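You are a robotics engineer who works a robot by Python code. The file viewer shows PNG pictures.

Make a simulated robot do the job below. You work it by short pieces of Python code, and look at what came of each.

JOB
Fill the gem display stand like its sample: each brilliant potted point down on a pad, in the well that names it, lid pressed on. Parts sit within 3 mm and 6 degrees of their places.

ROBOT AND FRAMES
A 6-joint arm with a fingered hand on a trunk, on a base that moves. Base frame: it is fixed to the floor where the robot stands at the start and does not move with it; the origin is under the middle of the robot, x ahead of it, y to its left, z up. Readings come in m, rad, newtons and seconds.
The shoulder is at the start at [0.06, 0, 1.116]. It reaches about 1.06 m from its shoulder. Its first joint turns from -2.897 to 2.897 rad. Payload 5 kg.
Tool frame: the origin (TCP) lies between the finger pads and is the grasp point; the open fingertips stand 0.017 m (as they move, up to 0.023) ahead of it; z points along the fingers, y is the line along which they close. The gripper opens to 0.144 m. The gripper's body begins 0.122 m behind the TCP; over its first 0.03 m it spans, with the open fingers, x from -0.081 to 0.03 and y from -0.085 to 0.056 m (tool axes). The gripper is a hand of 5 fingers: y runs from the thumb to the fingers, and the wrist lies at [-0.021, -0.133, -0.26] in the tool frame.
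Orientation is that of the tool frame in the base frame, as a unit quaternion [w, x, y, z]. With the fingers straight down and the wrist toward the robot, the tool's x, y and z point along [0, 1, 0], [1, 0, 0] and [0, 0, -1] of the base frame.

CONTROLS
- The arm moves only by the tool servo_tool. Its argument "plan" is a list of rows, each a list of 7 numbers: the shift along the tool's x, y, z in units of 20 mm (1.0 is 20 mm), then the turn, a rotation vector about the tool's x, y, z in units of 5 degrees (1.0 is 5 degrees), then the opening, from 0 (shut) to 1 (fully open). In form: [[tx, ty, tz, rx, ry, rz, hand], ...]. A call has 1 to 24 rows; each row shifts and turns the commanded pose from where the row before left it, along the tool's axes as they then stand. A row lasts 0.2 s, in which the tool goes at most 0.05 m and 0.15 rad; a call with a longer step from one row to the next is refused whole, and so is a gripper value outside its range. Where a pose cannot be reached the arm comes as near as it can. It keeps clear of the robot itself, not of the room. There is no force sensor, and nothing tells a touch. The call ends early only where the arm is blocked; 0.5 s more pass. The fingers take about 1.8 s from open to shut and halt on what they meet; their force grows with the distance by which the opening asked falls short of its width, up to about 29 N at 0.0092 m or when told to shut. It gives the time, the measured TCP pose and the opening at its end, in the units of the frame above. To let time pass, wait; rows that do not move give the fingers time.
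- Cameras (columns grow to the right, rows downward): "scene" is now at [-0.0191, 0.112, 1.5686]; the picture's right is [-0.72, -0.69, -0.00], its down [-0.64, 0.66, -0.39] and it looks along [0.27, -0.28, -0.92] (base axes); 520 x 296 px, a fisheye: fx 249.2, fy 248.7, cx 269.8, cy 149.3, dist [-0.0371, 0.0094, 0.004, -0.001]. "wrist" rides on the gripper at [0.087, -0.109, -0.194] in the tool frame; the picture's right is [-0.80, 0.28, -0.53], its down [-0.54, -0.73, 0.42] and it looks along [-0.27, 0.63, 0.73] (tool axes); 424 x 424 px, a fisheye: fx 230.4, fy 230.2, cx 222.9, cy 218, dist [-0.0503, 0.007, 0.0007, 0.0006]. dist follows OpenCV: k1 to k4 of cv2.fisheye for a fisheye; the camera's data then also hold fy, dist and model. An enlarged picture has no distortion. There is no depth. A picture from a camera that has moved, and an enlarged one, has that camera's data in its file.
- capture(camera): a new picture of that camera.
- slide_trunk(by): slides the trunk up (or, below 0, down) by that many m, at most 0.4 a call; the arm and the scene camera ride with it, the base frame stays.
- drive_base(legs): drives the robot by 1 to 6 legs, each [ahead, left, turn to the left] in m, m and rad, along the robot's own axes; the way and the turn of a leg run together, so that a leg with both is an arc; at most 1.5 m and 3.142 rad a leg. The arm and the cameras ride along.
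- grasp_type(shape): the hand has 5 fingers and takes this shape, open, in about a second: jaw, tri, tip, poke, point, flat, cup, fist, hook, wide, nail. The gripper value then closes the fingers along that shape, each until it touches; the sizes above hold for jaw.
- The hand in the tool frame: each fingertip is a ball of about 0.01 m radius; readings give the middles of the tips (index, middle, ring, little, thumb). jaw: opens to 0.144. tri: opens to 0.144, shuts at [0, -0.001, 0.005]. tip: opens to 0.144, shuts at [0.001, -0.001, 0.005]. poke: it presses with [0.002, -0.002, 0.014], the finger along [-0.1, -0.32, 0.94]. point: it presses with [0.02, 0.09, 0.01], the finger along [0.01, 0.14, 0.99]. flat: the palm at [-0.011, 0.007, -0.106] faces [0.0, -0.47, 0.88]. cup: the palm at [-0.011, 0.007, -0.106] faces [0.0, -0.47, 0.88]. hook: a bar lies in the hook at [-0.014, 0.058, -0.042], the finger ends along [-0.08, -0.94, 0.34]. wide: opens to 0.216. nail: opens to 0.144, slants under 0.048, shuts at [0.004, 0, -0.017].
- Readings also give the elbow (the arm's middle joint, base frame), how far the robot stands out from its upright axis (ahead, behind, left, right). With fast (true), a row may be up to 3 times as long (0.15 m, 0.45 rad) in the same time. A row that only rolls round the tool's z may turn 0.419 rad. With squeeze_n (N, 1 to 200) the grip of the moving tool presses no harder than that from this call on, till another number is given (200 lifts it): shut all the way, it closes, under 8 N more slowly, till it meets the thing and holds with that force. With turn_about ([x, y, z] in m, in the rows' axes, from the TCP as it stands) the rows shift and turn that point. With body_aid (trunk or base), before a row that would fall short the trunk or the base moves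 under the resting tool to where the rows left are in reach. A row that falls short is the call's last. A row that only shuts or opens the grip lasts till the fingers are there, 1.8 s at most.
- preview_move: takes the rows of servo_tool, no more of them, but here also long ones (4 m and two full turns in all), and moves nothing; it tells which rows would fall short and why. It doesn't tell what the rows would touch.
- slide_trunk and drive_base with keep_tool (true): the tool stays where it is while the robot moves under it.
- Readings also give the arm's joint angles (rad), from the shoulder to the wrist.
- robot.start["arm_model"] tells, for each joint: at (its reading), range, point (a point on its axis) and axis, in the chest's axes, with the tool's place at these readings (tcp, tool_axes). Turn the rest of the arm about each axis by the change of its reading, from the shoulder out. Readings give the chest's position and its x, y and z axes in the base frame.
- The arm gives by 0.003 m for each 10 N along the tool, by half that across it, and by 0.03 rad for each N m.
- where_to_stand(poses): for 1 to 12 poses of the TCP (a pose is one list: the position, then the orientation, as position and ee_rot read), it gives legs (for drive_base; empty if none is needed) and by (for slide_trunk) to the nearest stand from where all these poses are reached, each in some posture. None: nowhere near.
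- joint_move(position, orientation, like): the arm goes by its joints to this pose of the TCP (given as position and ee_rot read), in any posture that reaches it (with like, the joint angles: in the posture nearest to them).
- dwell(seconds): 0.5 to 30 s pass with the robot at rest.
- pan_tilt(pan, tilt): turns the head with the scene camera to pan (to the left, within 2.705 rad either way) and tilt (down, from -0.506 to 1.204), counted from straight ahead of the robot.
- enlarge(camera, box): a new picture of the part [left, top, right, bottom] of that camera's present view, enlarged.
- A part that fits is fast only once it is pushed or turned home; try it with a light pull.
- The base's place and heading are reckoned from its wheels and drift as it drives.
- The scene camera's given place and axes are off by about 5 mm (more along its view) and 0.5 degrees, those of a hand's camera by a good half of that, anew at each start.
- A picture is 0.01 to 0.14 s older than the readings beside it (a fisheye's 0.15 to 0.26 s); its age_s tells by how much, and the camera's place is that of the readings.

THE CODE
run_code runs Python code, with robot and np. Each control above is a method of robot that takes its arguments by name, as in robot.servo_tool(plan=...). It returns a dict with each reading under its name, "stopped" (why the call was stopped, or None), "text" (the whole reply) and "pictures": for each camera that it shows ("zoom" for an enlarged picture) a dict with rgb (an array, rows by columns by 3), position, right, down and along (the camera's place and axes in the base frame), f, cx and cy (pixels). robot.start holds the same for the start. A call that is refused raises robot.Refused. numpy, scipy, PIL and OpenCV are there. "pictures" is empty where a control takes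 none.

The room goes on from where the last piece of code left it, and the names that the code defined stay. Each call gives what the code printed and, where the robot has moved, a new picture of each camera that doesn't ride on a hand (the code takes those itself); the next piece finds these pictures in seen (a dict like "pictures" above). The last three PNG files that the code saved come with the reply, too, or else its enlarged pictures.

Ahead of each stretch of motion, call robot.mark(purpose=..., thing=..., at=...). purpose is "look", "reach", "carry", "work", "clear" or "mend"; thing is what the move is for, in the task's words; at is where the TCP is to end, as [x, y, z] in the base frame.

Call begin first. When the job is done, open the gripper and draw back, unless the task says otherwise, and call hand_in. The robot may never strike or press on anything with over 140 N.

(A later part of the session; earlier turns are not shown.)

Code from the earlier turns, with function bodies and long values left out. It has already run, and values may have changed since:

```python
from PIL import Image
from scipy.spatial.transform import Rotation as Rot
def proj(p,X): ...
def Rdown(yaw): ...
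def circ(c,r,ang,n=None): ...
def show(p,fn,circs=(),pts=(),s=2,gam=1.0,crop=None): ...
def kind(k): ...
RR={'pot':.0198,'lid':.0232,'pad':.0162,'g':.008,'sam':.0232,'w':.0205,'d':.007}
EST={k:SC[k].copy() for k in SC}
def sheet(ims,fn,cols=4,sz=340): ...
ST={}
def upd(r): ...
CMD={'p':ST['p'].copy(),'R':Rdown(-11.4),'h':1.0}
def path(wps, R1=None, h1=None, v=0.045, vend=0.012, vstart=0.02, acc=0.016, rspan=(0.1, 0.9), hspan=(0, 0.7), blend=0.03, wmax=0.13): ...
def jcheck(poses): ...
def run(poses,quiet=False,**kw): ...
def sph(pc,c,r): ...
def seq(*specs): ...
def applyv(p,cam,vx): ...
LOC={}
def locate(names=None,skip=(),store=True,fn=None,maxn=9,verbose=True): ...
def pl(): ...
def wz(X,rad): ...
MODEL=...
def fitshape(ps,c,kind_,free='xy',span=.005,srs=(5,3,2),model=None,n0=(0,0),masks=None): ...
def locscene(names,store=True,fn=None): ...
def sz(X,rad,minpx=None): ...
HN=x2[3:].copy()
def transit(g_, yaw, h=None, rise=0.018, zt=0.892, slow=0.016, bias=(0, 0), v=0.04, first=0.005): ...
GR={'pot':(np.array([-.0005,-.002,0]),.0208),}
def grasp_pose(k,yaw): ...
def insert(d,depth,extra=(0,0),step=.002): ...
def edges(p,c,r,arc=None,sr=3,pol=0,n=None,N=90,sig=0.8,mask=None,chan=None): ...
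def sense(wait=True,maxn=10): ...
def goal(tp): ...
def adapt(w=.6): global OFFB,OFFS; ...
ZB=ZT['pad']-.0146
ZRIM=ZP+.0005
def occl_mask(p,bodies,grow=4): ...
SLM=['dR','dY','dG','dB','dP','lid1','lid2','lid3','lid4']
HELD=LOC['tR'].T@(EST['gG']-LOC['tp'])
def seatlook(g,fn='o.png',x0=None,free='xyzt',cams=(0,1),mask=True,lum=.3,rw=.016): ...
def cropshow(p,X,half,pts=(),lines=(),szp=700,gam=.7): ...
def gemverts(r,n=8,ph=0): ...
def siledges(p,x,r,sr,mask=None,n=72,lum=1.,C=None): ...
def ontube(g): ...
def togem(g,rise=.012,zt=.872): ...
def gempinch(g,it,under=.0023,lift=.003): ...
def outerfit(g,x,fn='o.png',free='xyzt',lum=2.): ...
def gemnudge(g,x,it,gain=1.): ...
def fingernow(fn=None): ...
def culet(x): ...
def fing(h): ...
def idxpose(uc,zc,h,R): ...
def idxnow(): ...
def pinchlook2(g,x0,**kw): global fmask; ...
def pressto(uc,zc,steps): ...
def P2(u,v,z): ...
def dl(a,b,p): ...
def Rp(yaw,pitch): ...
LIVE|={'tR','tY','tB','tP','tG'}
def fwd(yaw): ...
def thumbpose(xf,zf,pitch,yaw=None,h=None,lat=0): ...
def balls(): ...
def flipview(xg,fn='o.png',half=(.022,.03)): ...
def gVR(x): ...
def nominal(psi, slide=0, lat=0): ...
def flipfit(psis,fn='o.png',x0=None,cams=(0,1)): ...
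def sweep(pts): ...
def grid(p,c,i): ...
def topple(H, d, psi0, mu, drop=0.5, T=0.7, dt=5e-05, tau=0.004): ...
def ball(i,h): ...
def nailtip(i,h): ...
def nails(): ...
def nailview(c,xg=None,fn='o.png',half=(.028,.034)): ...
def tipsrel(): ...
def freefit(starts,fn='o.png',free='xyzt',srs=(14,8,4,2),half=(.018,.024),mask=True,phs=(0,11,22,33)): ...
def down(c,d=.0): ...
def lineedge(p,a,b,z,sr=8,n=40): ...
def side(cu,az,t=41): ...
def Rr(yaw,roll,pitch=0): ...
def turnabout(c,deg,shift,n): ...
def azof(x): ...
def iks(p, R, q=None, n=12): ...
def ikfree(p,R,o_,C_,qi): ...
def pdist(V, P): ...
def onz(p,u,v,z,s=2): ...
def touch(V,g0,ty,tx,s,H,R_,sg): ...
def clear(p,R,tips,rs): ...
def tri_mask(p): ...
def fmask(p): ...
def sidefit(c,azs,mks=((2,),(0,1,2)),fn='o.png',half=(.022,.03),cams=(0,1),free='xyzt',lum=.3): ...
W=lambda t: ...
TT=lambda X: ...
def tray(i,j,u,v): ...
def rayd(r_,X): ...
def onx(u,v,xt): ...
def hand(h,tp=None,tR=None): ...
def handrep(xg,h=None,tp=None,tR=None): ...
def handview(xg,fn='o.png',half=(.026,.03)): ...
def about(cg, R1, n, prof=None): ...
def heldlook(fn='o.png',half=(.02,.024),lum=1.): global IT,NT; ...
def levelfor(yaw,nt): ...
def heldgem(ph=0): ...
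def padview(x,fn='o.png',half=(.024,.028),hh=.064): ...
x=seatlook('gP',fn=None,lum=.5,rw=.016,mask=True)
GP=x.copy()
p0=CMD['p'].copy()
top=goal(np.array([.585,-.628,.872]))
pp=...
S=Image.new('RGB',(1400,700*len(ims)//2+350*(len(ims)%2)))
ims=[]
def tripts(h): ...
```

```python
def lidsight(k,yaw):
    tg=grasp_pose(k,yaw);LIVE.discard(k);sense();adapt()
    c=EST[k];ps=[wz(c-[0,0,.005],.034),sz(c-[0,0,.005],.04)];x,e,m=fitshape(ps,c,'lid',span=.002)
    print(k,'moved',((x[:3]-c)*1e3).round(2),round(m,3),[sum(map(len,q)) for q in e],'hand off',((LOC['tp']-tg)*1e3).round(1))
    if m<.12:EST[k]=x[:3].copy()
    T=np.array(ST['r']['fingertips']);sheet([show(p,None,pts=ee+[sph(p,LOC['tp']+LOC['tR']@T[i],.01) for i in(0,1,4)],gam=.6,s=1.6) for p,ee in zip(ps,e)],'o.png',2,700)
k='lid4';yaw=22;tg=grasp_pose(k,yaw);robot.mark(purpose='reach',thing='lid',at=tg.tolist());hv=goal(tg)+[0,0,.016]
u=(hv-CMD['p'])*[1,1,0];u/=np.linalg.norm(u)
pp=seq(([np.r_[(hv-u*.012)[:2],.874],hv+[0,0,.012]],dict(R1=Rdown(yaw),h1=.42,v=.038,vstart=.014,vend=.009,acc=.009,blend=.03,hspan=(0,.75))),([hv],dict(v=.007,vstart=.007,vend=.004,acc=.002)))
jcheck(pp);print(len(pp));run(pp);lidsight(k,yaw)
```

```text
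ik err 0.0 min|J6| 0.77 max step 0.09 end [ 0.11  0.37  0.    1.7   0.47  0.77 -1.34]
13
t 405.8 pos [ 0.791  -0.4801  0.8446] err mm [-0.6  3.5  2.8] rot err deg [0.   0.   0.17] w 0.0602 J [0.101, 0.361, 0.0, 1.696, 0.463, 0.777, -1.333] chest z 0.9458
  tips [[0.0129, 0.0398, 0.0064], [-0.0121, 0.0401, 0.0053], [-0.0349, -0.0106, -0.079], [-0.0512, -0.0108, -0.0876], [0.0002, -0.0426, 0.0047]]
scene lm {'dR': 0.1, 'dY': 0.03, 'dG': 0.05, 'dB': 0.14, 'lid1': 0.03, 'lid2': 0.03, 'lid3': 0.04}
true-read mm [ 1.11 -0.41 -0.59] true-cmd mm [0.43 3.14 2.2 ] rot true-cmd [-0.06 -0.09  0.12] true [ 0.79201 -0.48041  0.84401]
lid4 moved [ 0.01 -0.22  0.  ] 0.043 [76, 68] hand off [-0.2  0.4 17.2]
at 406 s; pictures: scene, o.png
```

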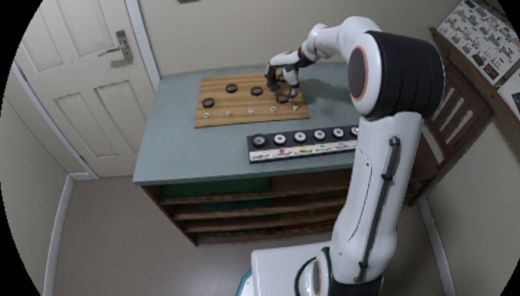

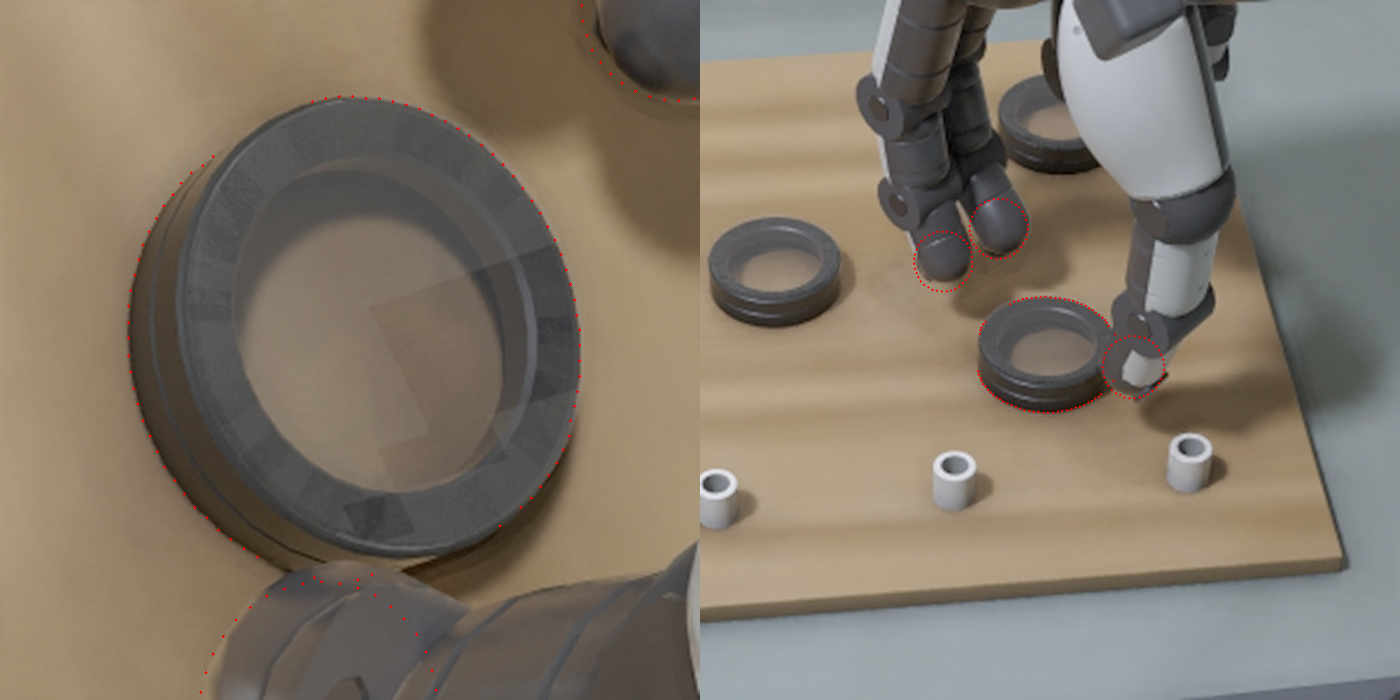

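```python
def lidgrip(k,yaw,sq=5):
    global HELD,HN
    tg=grasp_pose(k,yaw);g_=CMD['p']+(tg-LOC['tp'])
    pp=path([np.r_[g_[:2],CMD['p'][2]-.004],g_],h1=.37,hspan=(.3,1),v=.0048,vstart=.004,vend=.002,acc=.001,blend=.002)
    pp+=[(pp[-1][0],pp[-1][1],.34),(pp[-1][0],pp[-1][1],0.)]
    run(pp,squeeze_n=sq);locate(verbose=False);locscene([s for s in SLM if s in LIVE],store=False);pl()
    c=EST[k];ps=[wz(c-[0,0,.005],.034),sz(c-[0,0,.005],.04)];mk=[occl_mask(p,fmask(p),4) for p in ps]
    x,e,m=fitshape(ps,c,'lid',span=.003,masks=mk);x2,e2,m2=fitshape(ps,x[:3],'lid',span=0,free='xyzt',masks=mk)
    HELD=LOC['tR'].T@(x[:3]-LOC['tp']);HN=np.zeros(2)
    print(k,'shift',((x[:3]-c)*1e3).round(2),round(m,3),'in tool',(HELD*1e3).round(2),'free fit',((x2[:3]-x[:3])*1e3).round(2),np.degrees(x2[3:]).round(1),round(m2,3),'TCP over board',round((LOC['tp'][2]-ZB)*1e3,1))
    sheet([show(p,None,pts=ee,gam=.6,s=1.6) for p,ee in zip(ps,e)],'o.png',2,700)
lidgrip(k,yaw)
```

```text
t 408.9 pos [ 0.7921 -0.4819  0.8282] err mm [0.3 2.3 3.6] rot err deg [0.   0.   0.17] w 0.0399 J [0.103, 0.382, 0.0, 1.71, 0.501, 0.744, -1.365] chest z 0.9459
  tips [[0.0129, 0.0311, 0.0054], [-0.0118, 0.0292, 0.0056], [-0.0358, -0.0098, -0.0811], [-0.0512, -0.0109, -0.0896], [0.0006, -0.0319, 0.0043]]
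scene lm {'dR': 0.1, 'dY': 0.03, 'dG': 0.05, 'dB': 0.13, 'lid1': 0.03, 'lid2': 0.03, 'lid3': 0.04}
true-read mm [ 0.4   0.19 -1.17] true-cmd mm [0.7  2.51 2.39] rot true-cmd [-0.08 -0.11  0.11] true [ 0.7925  -0.48171  0.82703]
lid4 shift [-1.04 -0.55  0.  ] 0.045 in tool [ 0.59 -0.69  6.03] free fit [-0.02 -0.06  0.01] [ 0.6 -0.2] 0.032 TCP over board 17.5
at 409 s; pictures: scene, o.png
```

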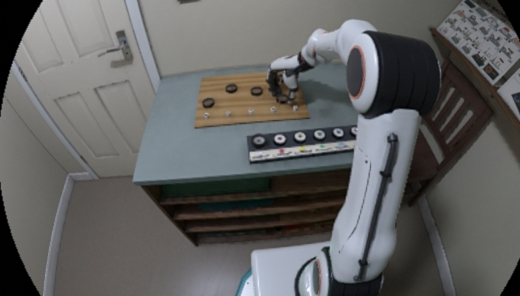

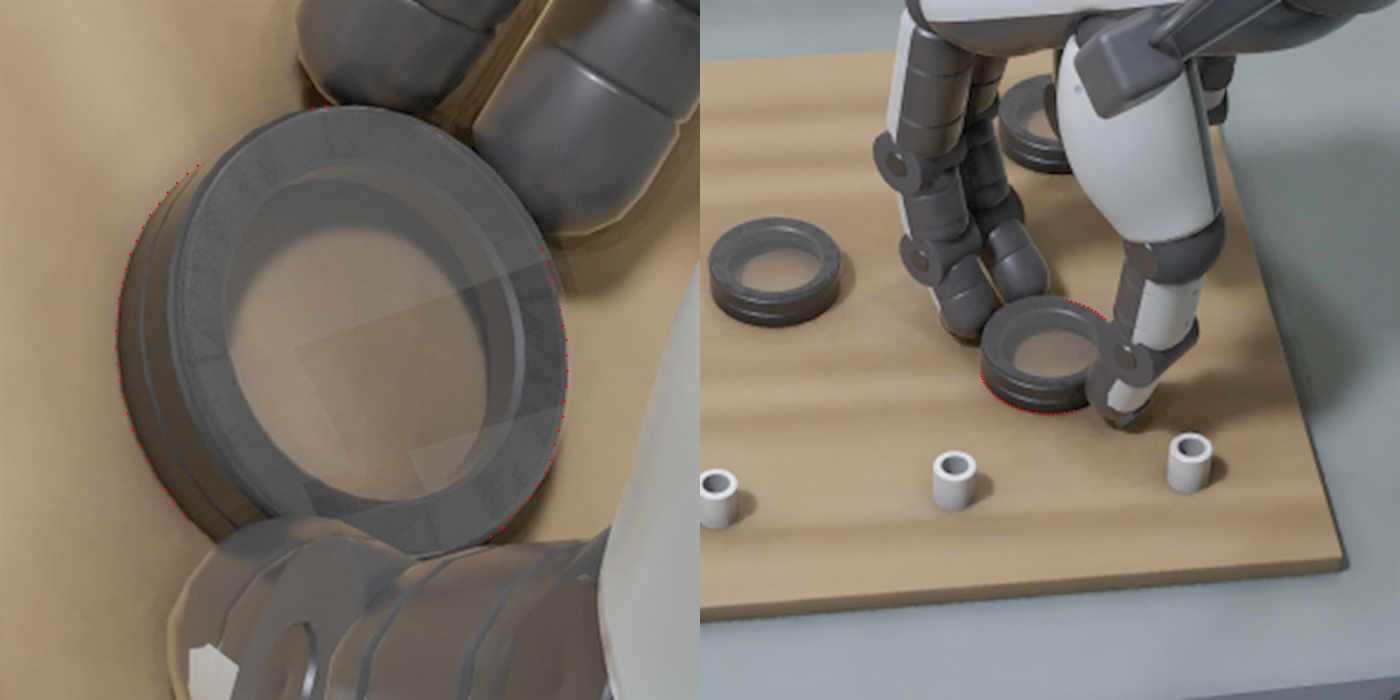

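```python
LH=.0112
def lidmask(p,c):
    a=np.linspace(0,2*np.pi,48);return np.vstack([proj(p,circ(c+[0,0,dz],.0239,a)) for dz in(.0005,-.0118)])
def lidcarry(w,yaw,gap=.015,zt=.878):
    tg=np.r_[EST['pot'+w][:2],ZRIM+gap+LH]-Rdown(yaw)@HELD
    robot.mark(purpose='carry',thing='lid',at=(tg-[0,0,gap+.005]).tolist())
    pp=transit(goal(tg),yaw,rise=.016,zt=zt,slow=.006,first=.004);jcheck(pp);print(len(pp),'rows');run(pp);sense();adapt()
def lidpot(w,fn='o.png',pot=True):
    global HELD,HN
    c=LOC['tp']+LOC['tR']@HELD;P=EST['pot'+w];mid=(c+P)/2-[0,0,.005]
    ps=[wz(mid,.04),sz(mid,.04)];mk=[occl_mask(p,fmask(p),4) for p in ps]
    x,e,m=fitshape(ps,c,'lid',span=0,free='xyzt',n0=HN,srs=(7,4,2.5,2),masks=mk);ax=Rot.from_rotvec([x[3],x[4],0]).apply([0,0,1.])
    HELD=LOC['tR'].T@(x[:3]-LOC['tp']);HN=x[3:].copy();e2=[[],[]]
    if pot:
        mk2=[occl_mask(p,fmask(p)+[lidmask(p,x[:3])],3) for p in ps]
        xp,e2,m2=fitshape(ps,P,'pot',span=0,free='xy',model=[(0,.01695,(-110,110),1),(0,.0199,(92,268),0)],srs=(6,4,2),masks=mk2)
        print('pot',((xp[:2]-P[:2])*1e3).round(2),'rel well',((xp[:2]-EST[w][:2])*1e3).round(2),round(m2,3),[sum(map(len,q)) for q in e2]);LOC['xp']=xp
    d=x[:3]-ax*LH-np.r_[P[:2],ZRIM]
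    print('lid in tool',(HELD*1e3).round(2),'tilt',np.degrees(HN).round(1),'m',round(m,3),[sum(map(len,q)) for q in e],'| bottom to rim',(d*1e3).round(2))
    if fn:sheet([show(p,None,pts=a+b,gam=.5,s=2) for p,a,b in zip(ps,e,e2)],fn,2,850)
    LOC['ps']=ps
    return d,x
w='wP';lidcarry(w,22);d,x=lidpot(w)
```

```text
ik err 0.0 min|J6| 0.75 max step 0.09 end [ 0.67  0.1   0.    2.    0.45  1.15 -1.99]
16 rows
t 412.5 pos [ 0.5615 -0.6615  0.8642] err mm [-0.8  1.3  0.8] rot err deg [0.   0.   0.27] w 0.0387 J [0.668, 0.091, 0.0, 1.997, 0.449, 1.148, -1.984] chest z 0.9458
  tips [[0.0123, 0.0299, 0.0046], [-0.0118, 0.0292, 0.0056], [-0.0355, -0.0087, -0.0915], [-0.0529, -0.0072, -0.0977], [0.0001, -0.0315, 0.005]]
scene lm {'dR': 0.11, 'dY': 0.05, 'dG': 0.06, 'dB': 0.12, 'dP': 0.08, 'lid1': 0.14, 'lid2': 0.09, 'lid3': 0.07}
true-read mm [0.66 0.6  0.11] true-cmd mm [-0.16  1.72  1.17] rot true-cmd [-0.02 -0.09  0.12] true [ 0.56216 -0.6611   0.86461]
pot [1.02 1.54] rel well [1.06 1.69] 0.179 [2, 30]
lid in tool [ 0.82 -0.21  6.24] tilt [ 2.4 -1.2] m 0.053 [48, 58] | bottom to rim [ 0.32 -0.45 14.89]
at 413 s; pictures: scene, o.png
```

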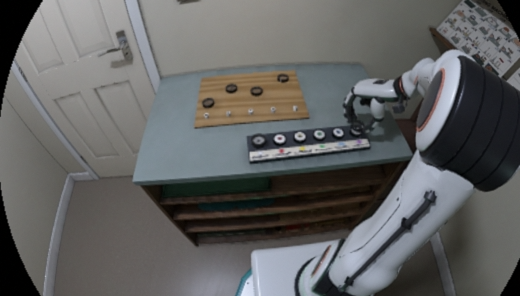

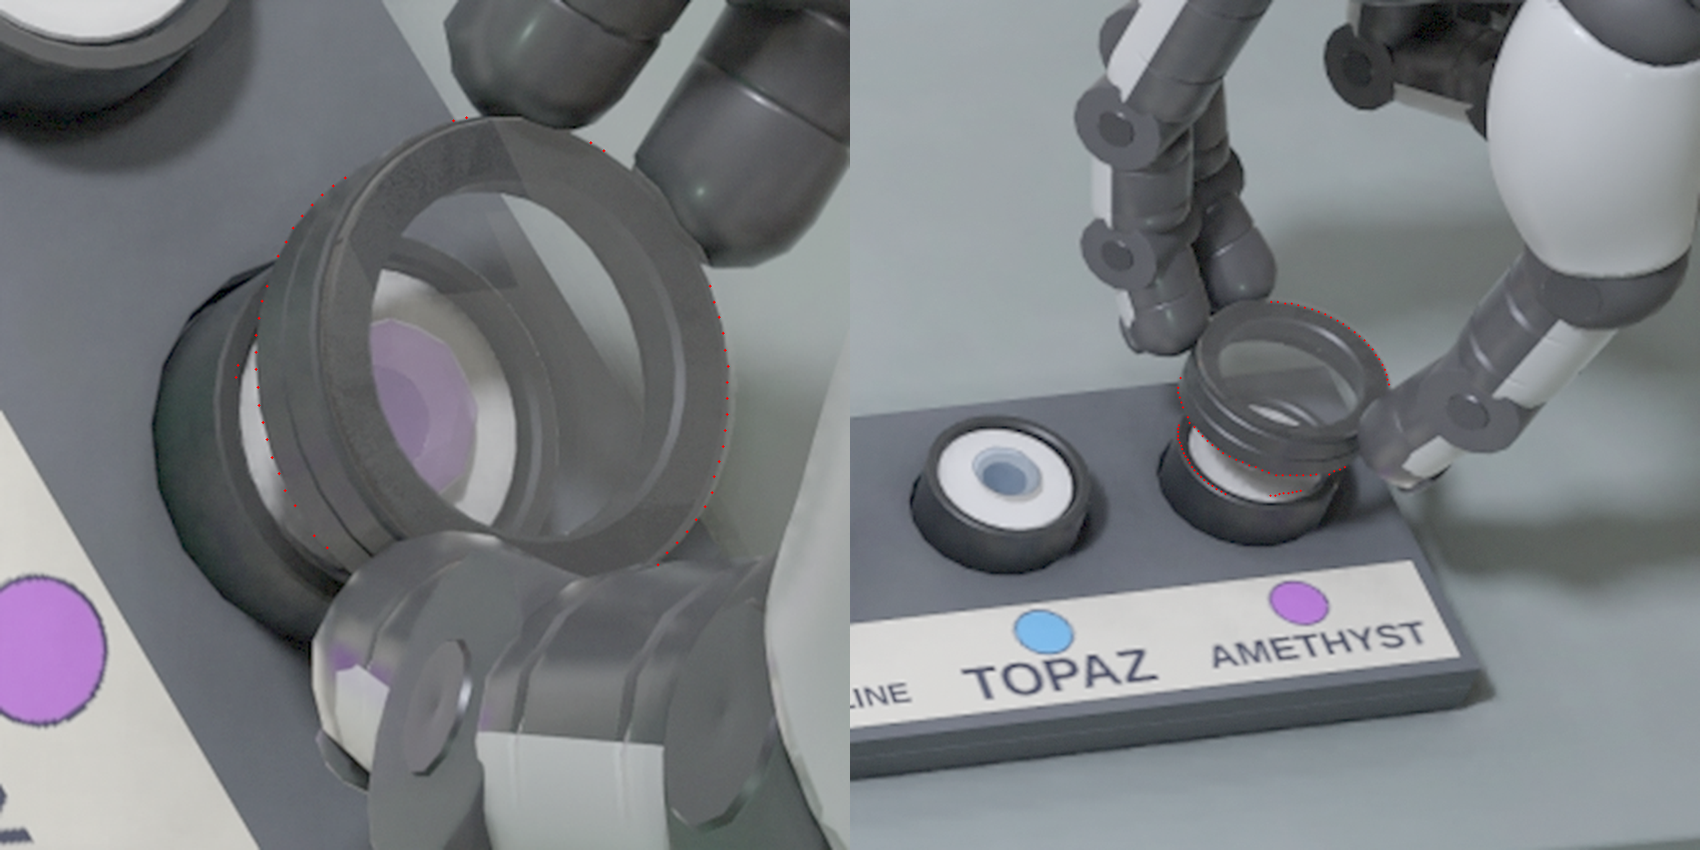

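```python
MODEL['potp']=[(0,.0199,(92,268),0),(.0002,.01695,(-75,75),-1)]
def potfit(w,ps=None,masks=None,model='potp',free='xy'):
    P=EST['pot'+w];ps=ps or [wz(P,.03),sz(P,.03,minpx=30)]
    x,e,m=fitshape(ps,P,'pot',span=0,free=free,model=MODEL[model],srs=(6,4,2),masks=masks)
    print(w,'pot',((x[:3]-P)*1e3).round(2),'rel well',((x[:2]-EST[w][:2])*1e3).round(2),round(m,3),[sum(map(len,q)) for q in e]);return x,e,ps
for w_ in('wB','wG'):
    xp,e,ps=potfit(w_);potfit(w_,ps[:1]);potfit(w_,ps[1:])
    for mod in([(0,.0199,(92,268),0)],):
        MODEL['t_']=mod;potfit(w_,ps,model='t_')
xp,e,ps=potfit('wB');a=sheet([show(p,None,pts=a,gam=.5,s=2) for p,a in zip(ps,e)],'a.png',2,700)
ps=LOC['ps'];lm=lambda p:np.vstack([proj(p,circ(x[:3]+np.array([0,0,dz]),.0234,np.linspace(0,6.3,48),x[3:])) for dz in(0,-.0109)])
mk2=[occl_mask(p,fmask(p)+[lm(p)],2) for p in ps]
xp,e,_=potfit('wP',ps,mk2);potfit('wP',ps[:1],mk2[:1]);potfit('wP',ps[1:],mk2[1:])
P=EST['potwP'];a=np.linspace(0,6.3,60)
sheet([cropshow(p,P,.027,szp=800,gam=.45,pts=ee,lines=[proj(p,circ(P+[0,0,dz],r_,a)) for dz,r_ in((0,.0199),(.0002,.01695),(-.0135,.0199))]) for p,ee in zip(ps,e)],'o.png',2,800)
```

```text
wB pot [-0.54 -0.58  0.  ] rel well [-0.06 -0.51] 0.089 [62, 72]
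wB pot [-0.5  -0.61  0.  ] rel well [-0.03 -0.54] 0.058 [59]
wB pot [-0.73 -0.39  0.  ] rel well [-0.25 -0.32] 0.07 [73]
wB pot [-0.5  -0.65  0.  ] rel well [-0.02 -0.58] 0.045 [44, 35]
wG pot [0.88 0.   0.  ] rel well [0.86 0.76] 0.102 [67, 77]
wG pot [0.92 0.   0.  ] rel well [0.9  0.76] 0.06 [60]
wG pot [0.53 0.07 0.  ] rel well [0.51 0.83] 0.09 [76]
wG pot [ 0.94 -0.04  0.  ] rel well [0.93 0.72] 0.051 [43, 39]
wB pot [-0.54 -0.58  0.  ] rel well [-0.06 -0.51] 0.091 [62, 72]
wP pot [-0.73 -0.39  0.  ] rel well [-0.69 -0.24] 0.078 [19, 38]
wP pot [-0.8  -0.59  0.  ] rel well [-0.76 -0.44] 0.031 [19]
wP pot [-0.89 -0.28  0.  ] rel well [-0.86 -0.14] 0.033 [38]
at 413 s; pictures: a.png, o.png
```

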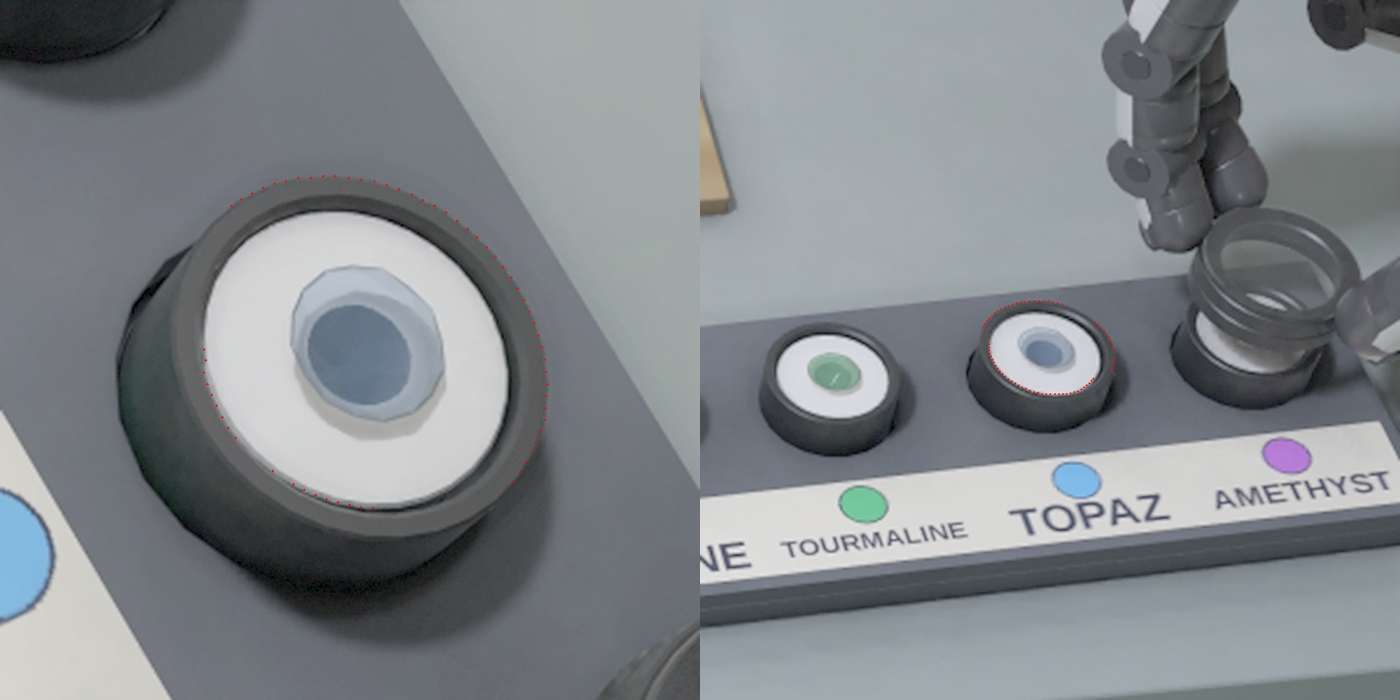

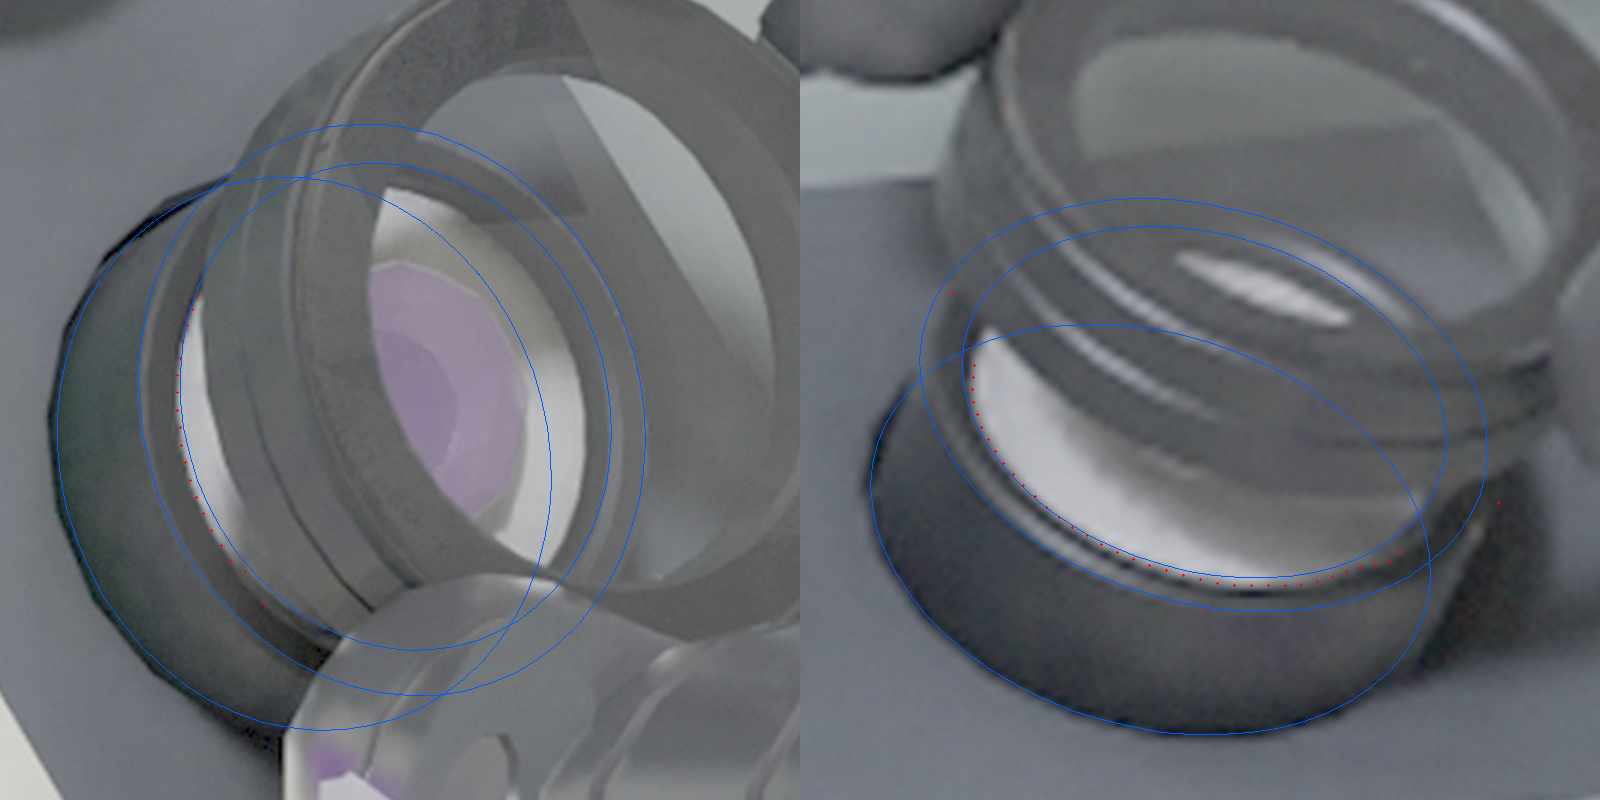

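```python
EST['potwP']=EST['potwP']+[-.0006,-.00042,0];EST['potwB']=EST['potwB']+[-.0005,-.0006,0];EST['potwG']=EST['potwG']+[.0009,0,0]
def lidtrim(w,x,gap=.002,frac=1.1):
    global HN
    R0=CMD['R'].copy();rv=-np.r_[x[3:5],0]*frac;ax=Rot.from_rotvec([x[3],x[4],0]).apply([0,0,1.]);b=x[:3]-ax*LH;bt=LOC['tR'].T@(b-LOC['tp'])
    d=np.r_[EST['pot'+w][:2],ZRIM+gap]-b;b0=CMD['p']+R0@bt;n=max(2,int(np.ceil(abs(d[2])/.0036)));pp=[]
    for s in np.arange(1,n+1)/n:
        R=Rot.from_rotvec(rv*min(1,1.5*s)).as_matrix()@R0;sz_=1-(1-s)**1.4
        pp.append((b0+d*[min(1,1.5*s),min(1,1.5*s),sz_]-R@bt,R,CMD['h']))
    run(pp,quiet=True);HN=HN*(1-frac);sense()
lidtrim(w,x);d,x=lidpot(w,pot=False);print(ST['r']['gripper_width'])
```

```text
scene lm {'dR': 0.13, 'dY': 0.06, 'dG': 0.07, 'dB': 0.11, 'dP': 0.11, 'lid1': 0.14, 'lid2': 0.08, 'lid3': 0.07}
true-read mm [0.52 0.15 0.47] true-cmd mm [0.52 1.63 1.5 ] rot true-cmd [ 0.11 -0.44  0.08] true [ 0.56232 -0.66035  0.85207]
lid in tool [0.94 0.   6.14] tilt [-0.6  0.4] m 0.044 [44, 54] | bottom to rim [0.82 0.06 2.41]
0.0403
at 415 s; pictures: scene, o.png
```

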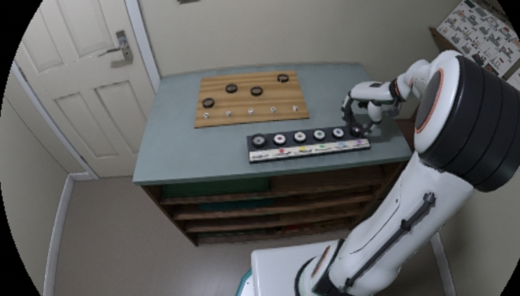

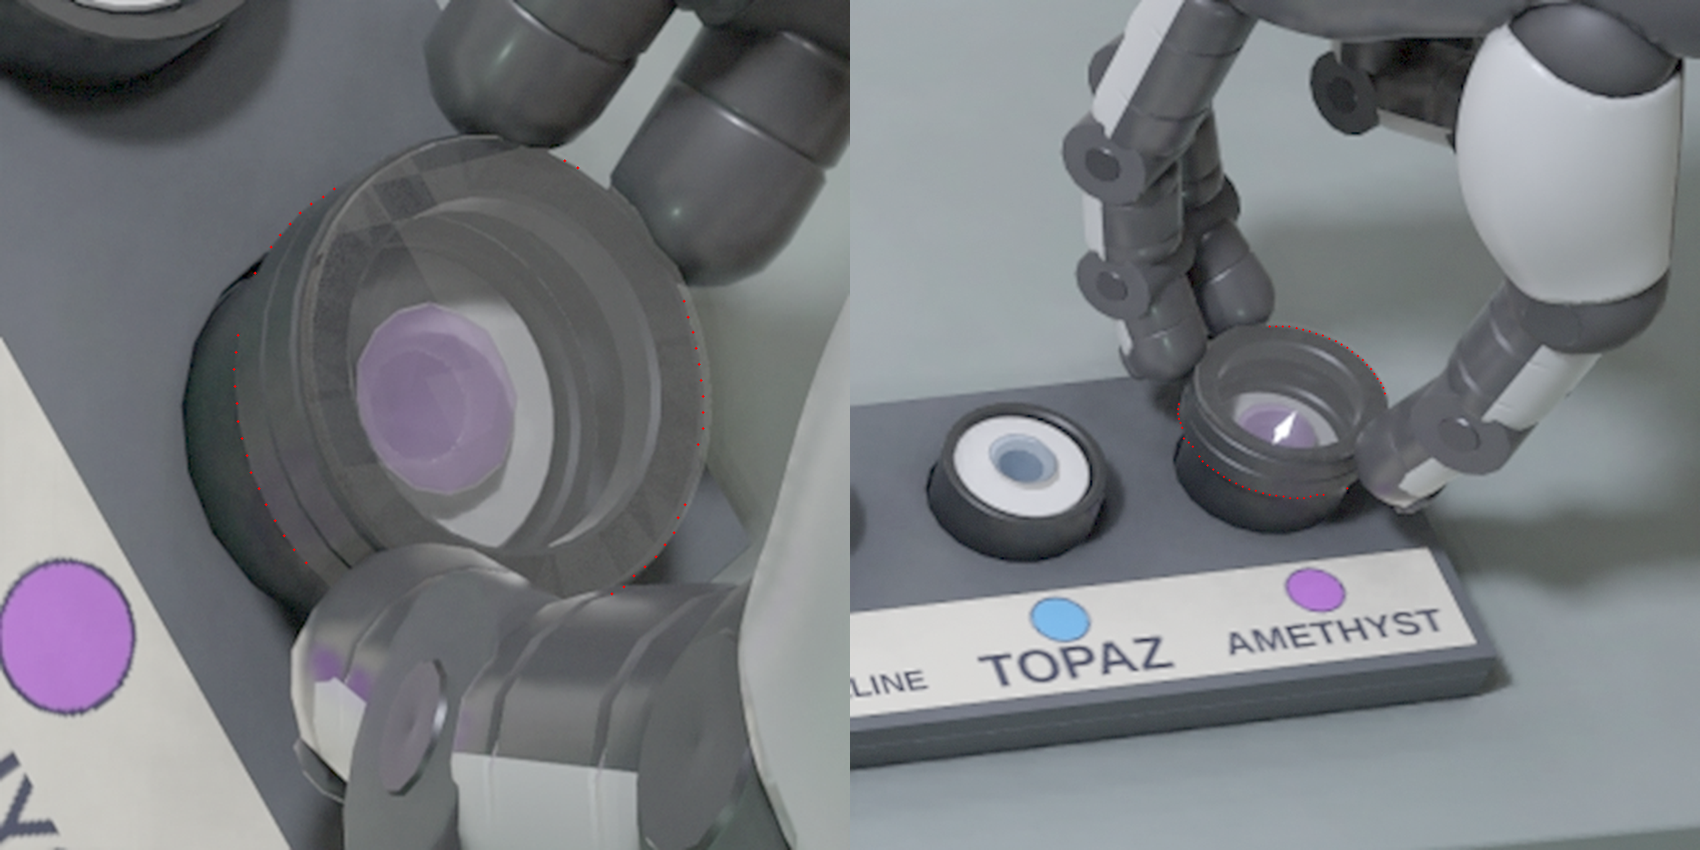

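```python
insert(d*[.85,.85,1],.004,step=.0016);sense();d,x=lidpot(w,pot=False)
```

```text
t 416.3 pos [ 0.5611 -0.6609  0.8463] err mm [-0.   1.1  2.1] rot err deg [ 0.2  -0.38  0.18] w 0.0403 J [0.642, 0.091, 0.0, 2.037, 0.463, 1.059, -1.969] chest z 0.9458
  tips [[0.0123, 0.0299, 0.0046], [-0.0118, 0.0292, 0.0056], [-0.0356, -0.0077, -0.0906], [-0.0529, -0.0072, -0.0977], [0.001, -0.0307, 0.0033]]
scene lm {'dR': 0.13, 'dY': 0.06, 'dG': 0.07, 'dB': 0.11, 'dP': 0.11, 'lid1': 0.14, 'lid2': 0.07, 'lid3': 0.06}
true-read mm [ 0.47  1.14 -0.84] true-cmd mm [0.57 2.37 1.39] rot true-cmd [ 0.1  -0.49  0.08] true [ 0.56167 -0.65966  0.84556]
lid in tool [ 0.99 -0.04  6.18] tilt [-1.   0.5] m 0.062 [46, 55] | bottom to rim [ 0.09  0.69 -4.15]
at 417 s; pictures: scene, o.png
```

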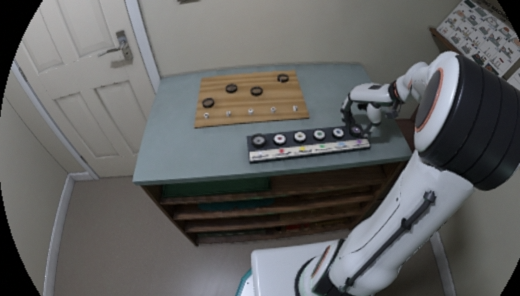

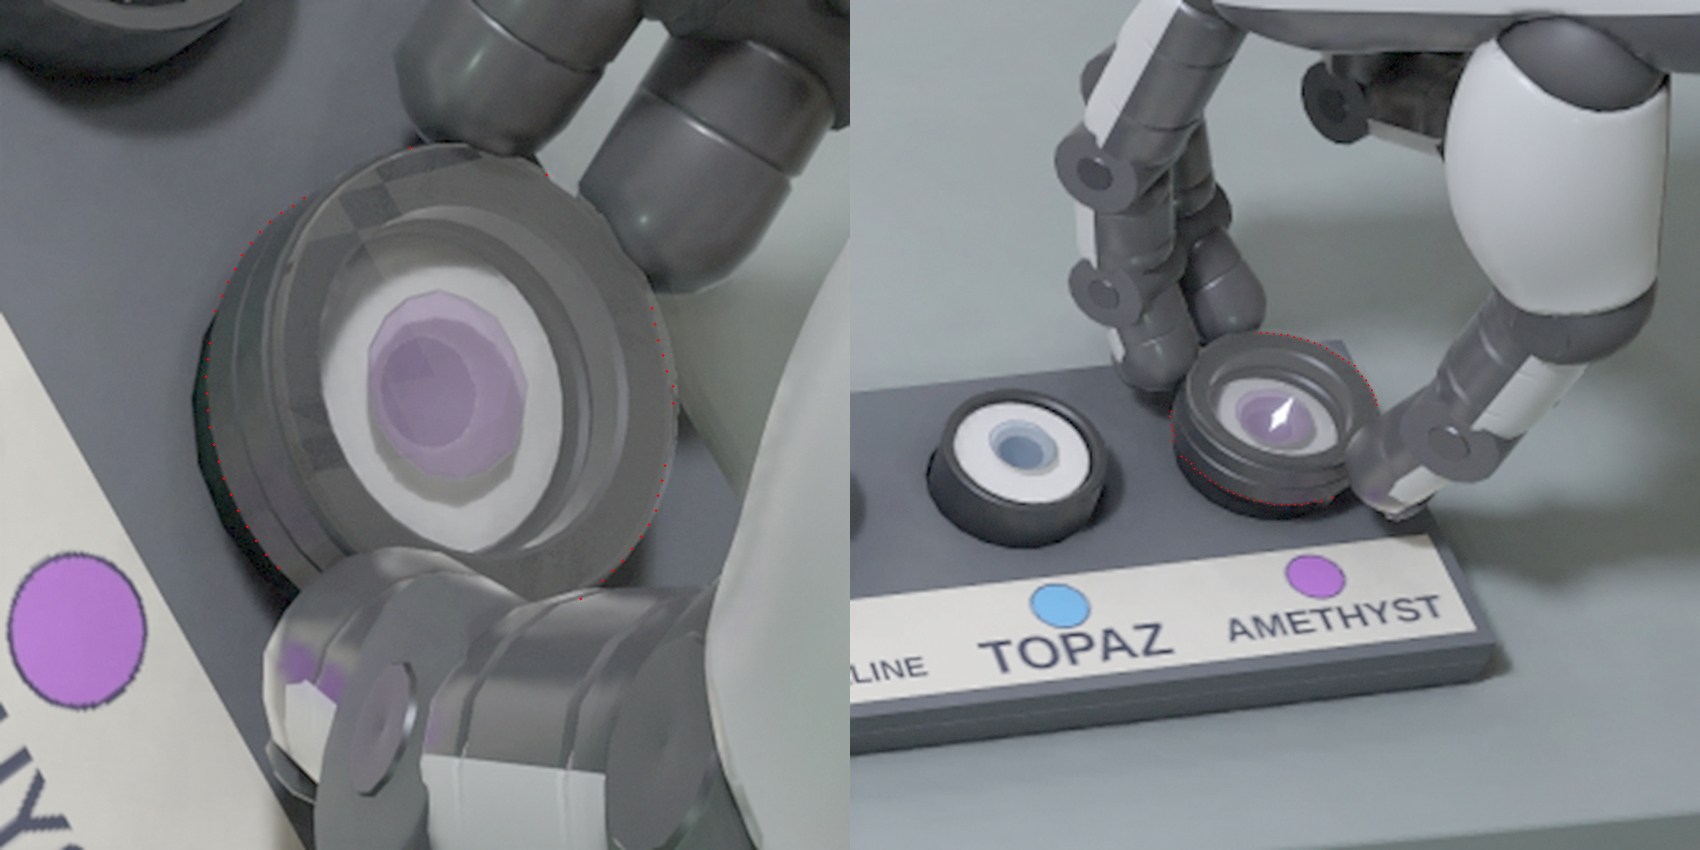

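```python
c=EST['sample'];ps=[wz(c,.03),sz(c,.03,minpx=30)]
try:
    xs,e,m=fitshape(ps,c,'lid',span=0,free='xyz',srs=(7,4,2));print('sample',xs[:3].round(4),m)
except Exception as e:print(e)
robot.mark(purpose='work',thing='lid',at=(LOC['tp']-[0,0,.002]).tolist())
PIN=CMD['p'].copy();R0=CMD['R'].copy();ZIN=LOC['tp'][2]
run([(PIN+[0,-.0002,-z_],R0,0.) for z_ in(.001,.0022,.0036,.005,.0065)],squeeze_n=14);sense();d,x=lidpot(w,pot=False);print(x[:3].round(4))
```

```text
sample [ 0.6118 -0.3436  0.8378] 0.10156644735525612
t 418.1 pos [ 0.5621 -0.661   0.8434] err mm [1.  1.2 5.7] rot err deg [ 0.3  -0.03  0.11] w 0.0374 J [0.642, 0.098, 0.0, 2.033, 0.461, 1.058, -1.965] chest z 0.946
  tips [[0.0119, 0.0285, 0.0053], [-0.012, 0.0279, 0.0052], [-0.0346, -0.006, -0.0931], [-0.0533, -0.0065, -0.1], [0.0005, -0.0304, 0.0046]]
scene lm {'dR': 0.12, 'dY': 0.04, 'dG': 0.09, 'dB': 0.08, 'dP': 0.11, 'lid1': 0.04, 'lid2': 0.04, 'lid3': 0.04}
true-read mm [-0.44  0.5  -0.15] true-cmd mm [0.46 1.74 5.69] rot true-cmd [ 0.19 -0.2   0.03] true [ 0.56156 -0.6605   0.84335]
lid in tool [1.09 0.14 5.82] tilt [ 0.1 -0.2] m 0.043 [44, 53] | bottom to rim [ 0.23  0.26 -6.  ]
[ 0.5612 -0.6597  0.8375]
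at 419 s; pictures: scene, o.png
```

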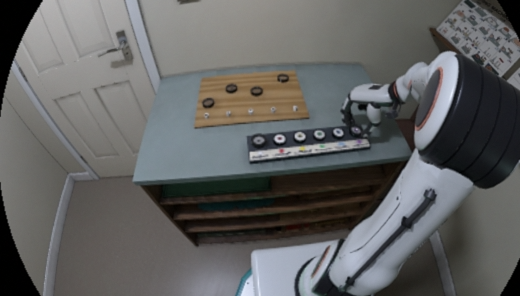

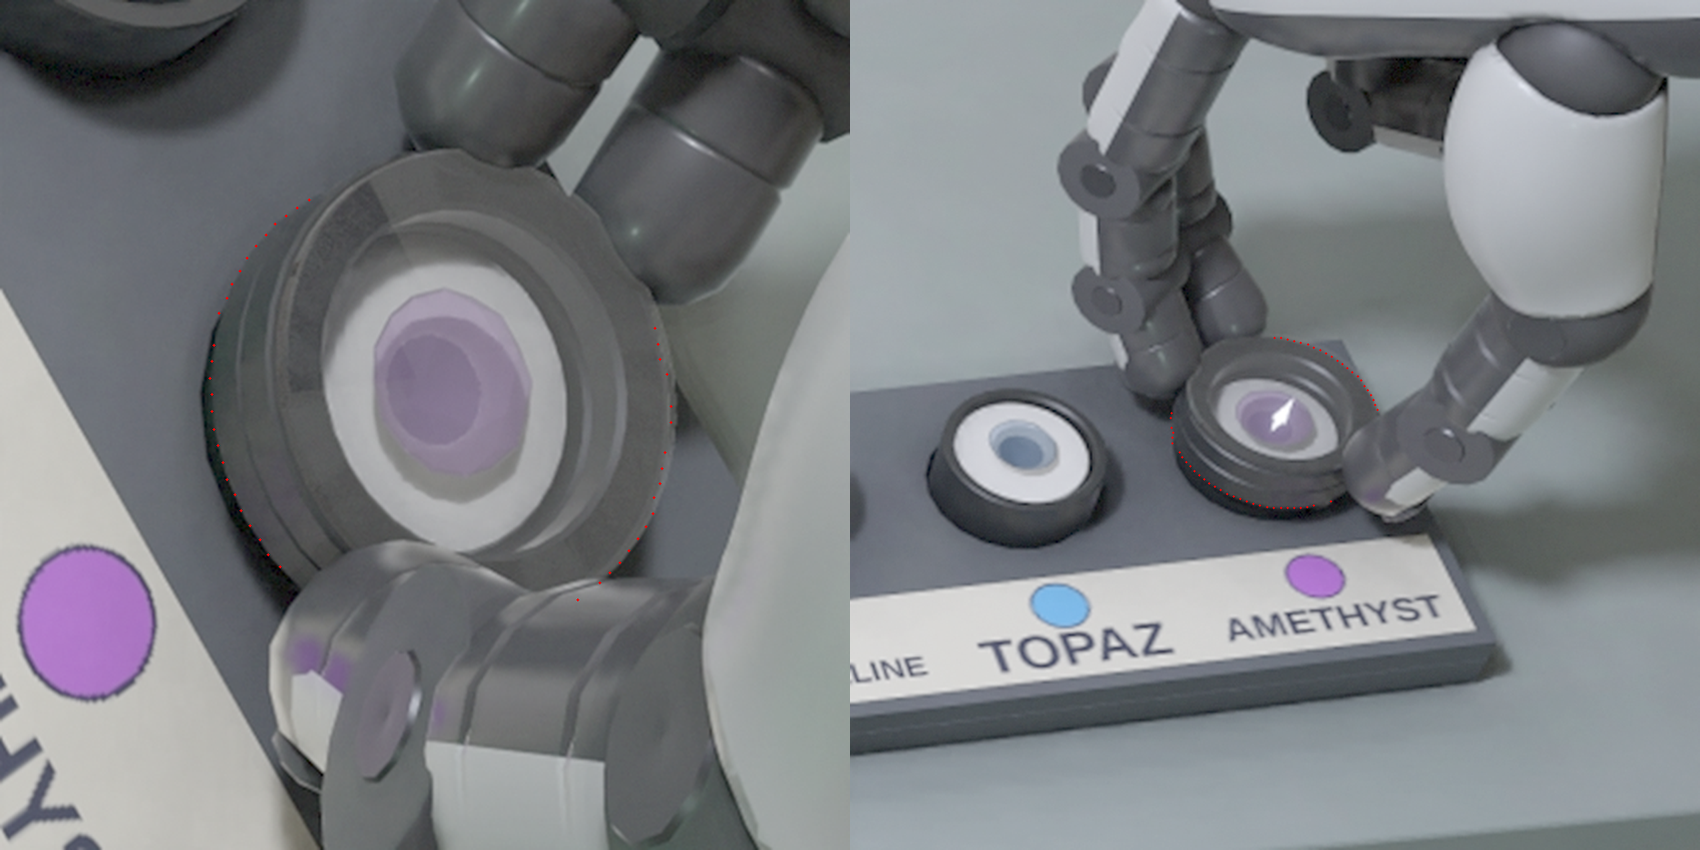

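```python
def holeoff(w,x,show_=None):
    # height of the pad's hole under the lid, from the wrist picture alone
    c=np.r_[x[:2],x[2]-.0073];p=wz(c,.014);best=None
    for dz in np.arange(-.005,.0021,.0005):
        cc=c+[0,0,dz];e=edges(p,cc,.00548,sr=2,pol=1)
        if best is None or len(e)>best[0]:best=(len(e),dz)
    xh,e,m=fitshape([p],c+[0,0,best[1]],'pad',span=0,free='xy',model=[(0,.00548,(0,360),1)],srs=(10,5,2))
    o=p['position'];dd=xh[:3]-o;t=((x[:2]-o[:2])@dd[:2])/(dd[:2]@dd[:2]);q=o+dd*t
    print('pad top under lid top',round((x[2]-q[2])*1e3,2),'pad z',round(q[2],4),'side',round(np.linalg.norm(q[:2]-x[:2])*1e3,2),round(m,3),len(e[0][0]) if e[0] else 0)
    if show_:show(p,show_,pts=e[0],gam=.6,s=1.5)
    return x[2]-q[2]
g1=holeoff(w,x)
run([(PIN+[0,-.0002,z_],R0,0.) for z_ in(-.004,-.002,-.0006,.0006,.0013)],squeeze_n=8);sense();d,x=lidpot(w,pot=False);print(x[:3].round(4));g2=holeoff(w,x)
```

```text
pad top under lid top 7.66 pad z 0.8298 side 0.58 0.029 90
t 420.0 pos [ 0.5623 -0.6601  0.8503] err mm [1.2 2.1 4.8] rot err deg [0.17 0.2  0.17] w 0.0354 J [0.639, 0.091, 0.0, 2.023, 0.44, 1.072, -1.948] chest z 0.9459
  tips [[0.0119, 0.0274, 0.0055], [-0.0118, 0.0247, 0.0055], [-0.0355, -0.0063, -0.0928], [-0.0534, -0.0086, -0.0997], [0.0011, -0.0251, 0.0036]]
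scene lm {'dR': 0.13, 'dY': 0.04, 'dG': 0.06, 'dB': 0.12, 'dP': 0.08, 'lid1': 0.04, 'lid2': 0.04, 'lid3': 0.04}
true-read mm [-0.43 -0.16 -0.88] true-cmd mm [0.77 2.18 4.16] rot true-cmd [0.19 0.01 0.04] true [ 0.56187 -0.66006  0.84962]
lid in tool [ 0.14 -1.27  5.53] tilt [8.8 3.9] m 0.158 [27, 37] | bottom to rim [-1.23  0.99  0.81]
[ 0.5605 -0.6606  0.8441]
pad top under lid top 8.62 pad z 0.8355 side 0.2 0.115 25
at 421 s; pictures: scene, o.png
```

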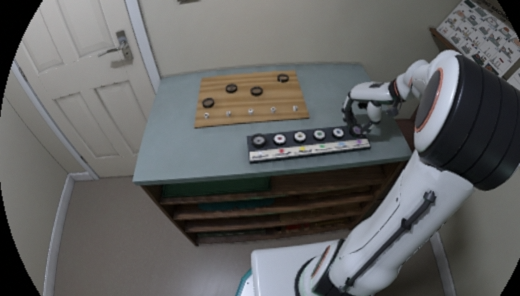

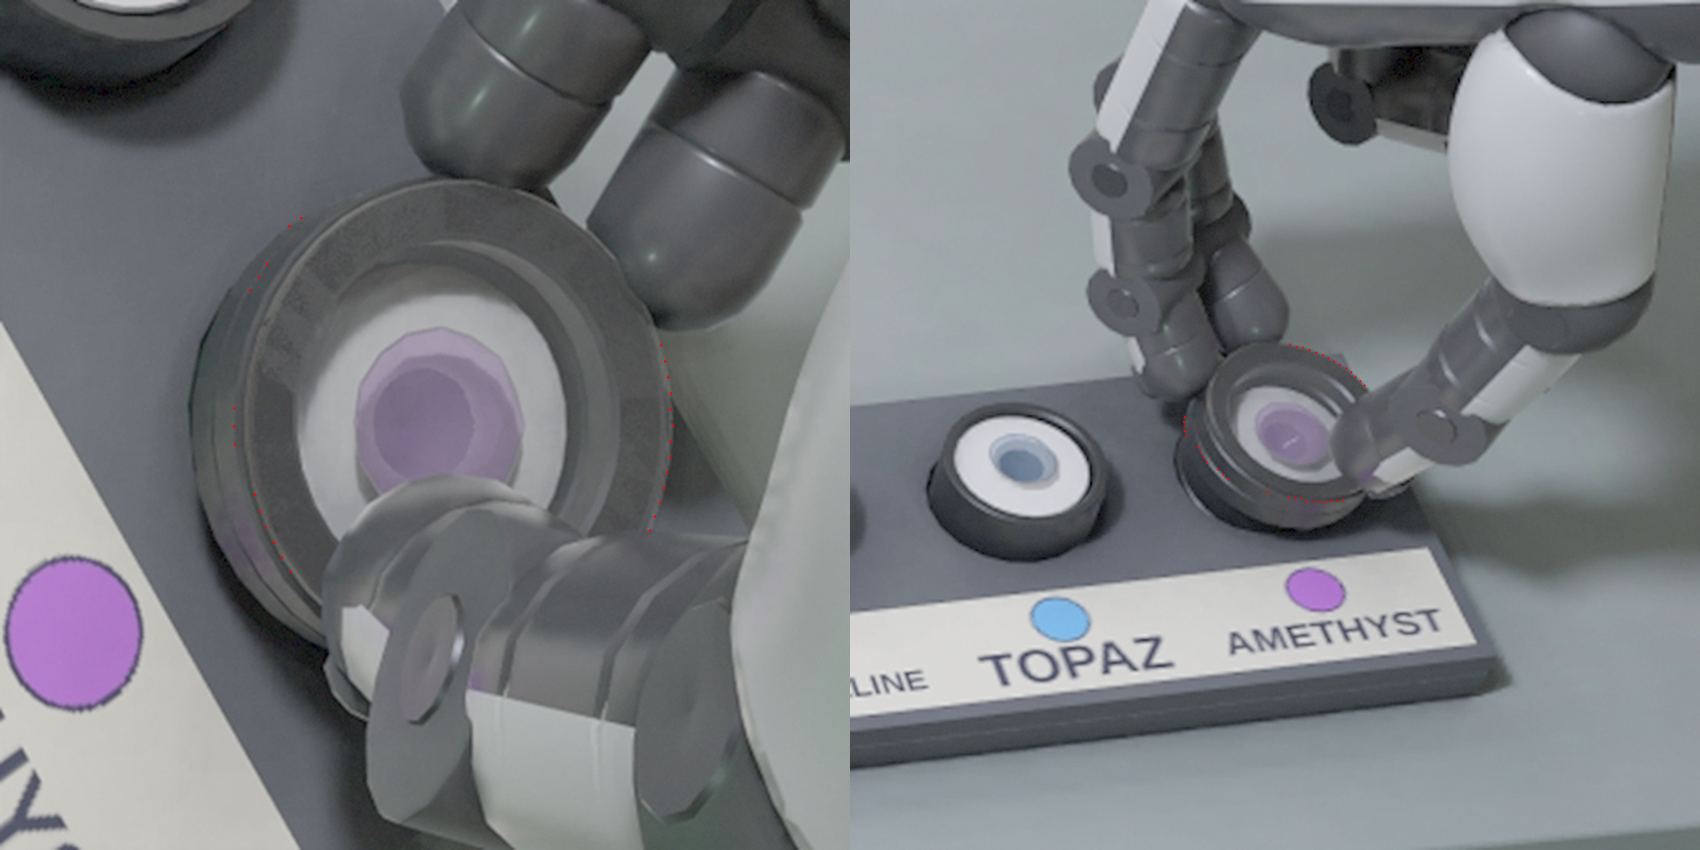

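```python
P=EST['potwP'];ps=[wz(P+[0,0,.005],.042),sz(P+[0,0,.003],.04)];mk=[occl_mask(p,fmask(p),4) for p in ps];res=[]
for az in(202,225):
  for t in(10,16,22):
    a=np.radians(az);n=np.array([np.cos(a),np.sin(a),0]);rv=np.cross([0,0,1],n)*np.radians(t);Q=Rot.from_rotvec(rv).as_matrix()
    piv=np.r_[P[:2],.8105]+n*.0185;c=piv+Q@(np.array([0,0,.027])-n*.0199)
    x,e,m=fitshape(ps,c,'lid',span=0,free='xyzt',n0=rv[:2],srs=(14,9,5,3,2),masks=mk);res.append((m,x,e));print(az,t,x[:3].round(4),np.degrees(x[3:]).round(1),round(m,3),[sum(map(len,q)) for q in e])
m,x,e=min(res,key=lambda r_:r_[0]);XL=x.copy();ax=Rot.from_rotvec([x[3],x[4],0]).apply([0,0,1.]);a=np.linspace(0,6.3,60)
foot=circ(x[:3]-ax*.027,.0199,a,x[3:]);print('foot z',foot[:,2].min().round(4),foot[:,2].max().round(4),'foot centre rel well',((foot.mean(0)-EST['wP'])*1e3).round(1),ST['r']['time'])
T=np.array(ST['r']['fingertips'])
for i in(0,1,4):
    b=LOC['tp']+LOC['tR']@T[i]-x[:3];print(i,'height over lid top',round(b@ax*1e3,1),'radius',round(np.linalg.norm(b-ax*(b@ax))*1e3,1))
sheet([cropshow(p,P+[0,0,.004],.036,szp=850,gam=.45,pts=ee,lines=[proj(p,circ(x[:3]+ax*dz,r_,a,x[3:])) for dz,r_ in((0,.0234),(-.0109,.0234),(-.027,.0199))]+[proj(p,circ(EST['wP'],.02058,a))]) for p,ee in zip(ps,e)],'o.png',2,850)
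```

```text
202 10 [ 0.5589 -0.6592  0.8366] [ -8.1 -15.3] 0.103 [34, 43]
202 16 [ 0.5579 -0.6599  0.8394] [-1.6 -9.4] 0.076 [39, 35]
202 22 [ 0.555  -0.6648  0.8368] [ 21.8 -30.4] 0.158 [36, 33]
225 10 [ 0.5573 -0.6606  0.8405] [ 3.6 -9.8] 0.062 [35, 52]
225 16 [ 0.5584 -0.665   0.8377] [ 17.6 -13.9] 0.132 [32, 33]
225 22 [ 0.5571 -0.666   0.8342] [ 22.1 -28.1] 0.121 [37, 31]
foot z 0.8104 0.8176 foot centre rel well [ 0.7  0.8 -4.2] 420.5
0 height over lid top -3.7 radius 31.2
1 height over lid top -1.6 radius 31.4
4 height over lid top 10.0 radius 18.2
at 421 s; pictures: o.png
```

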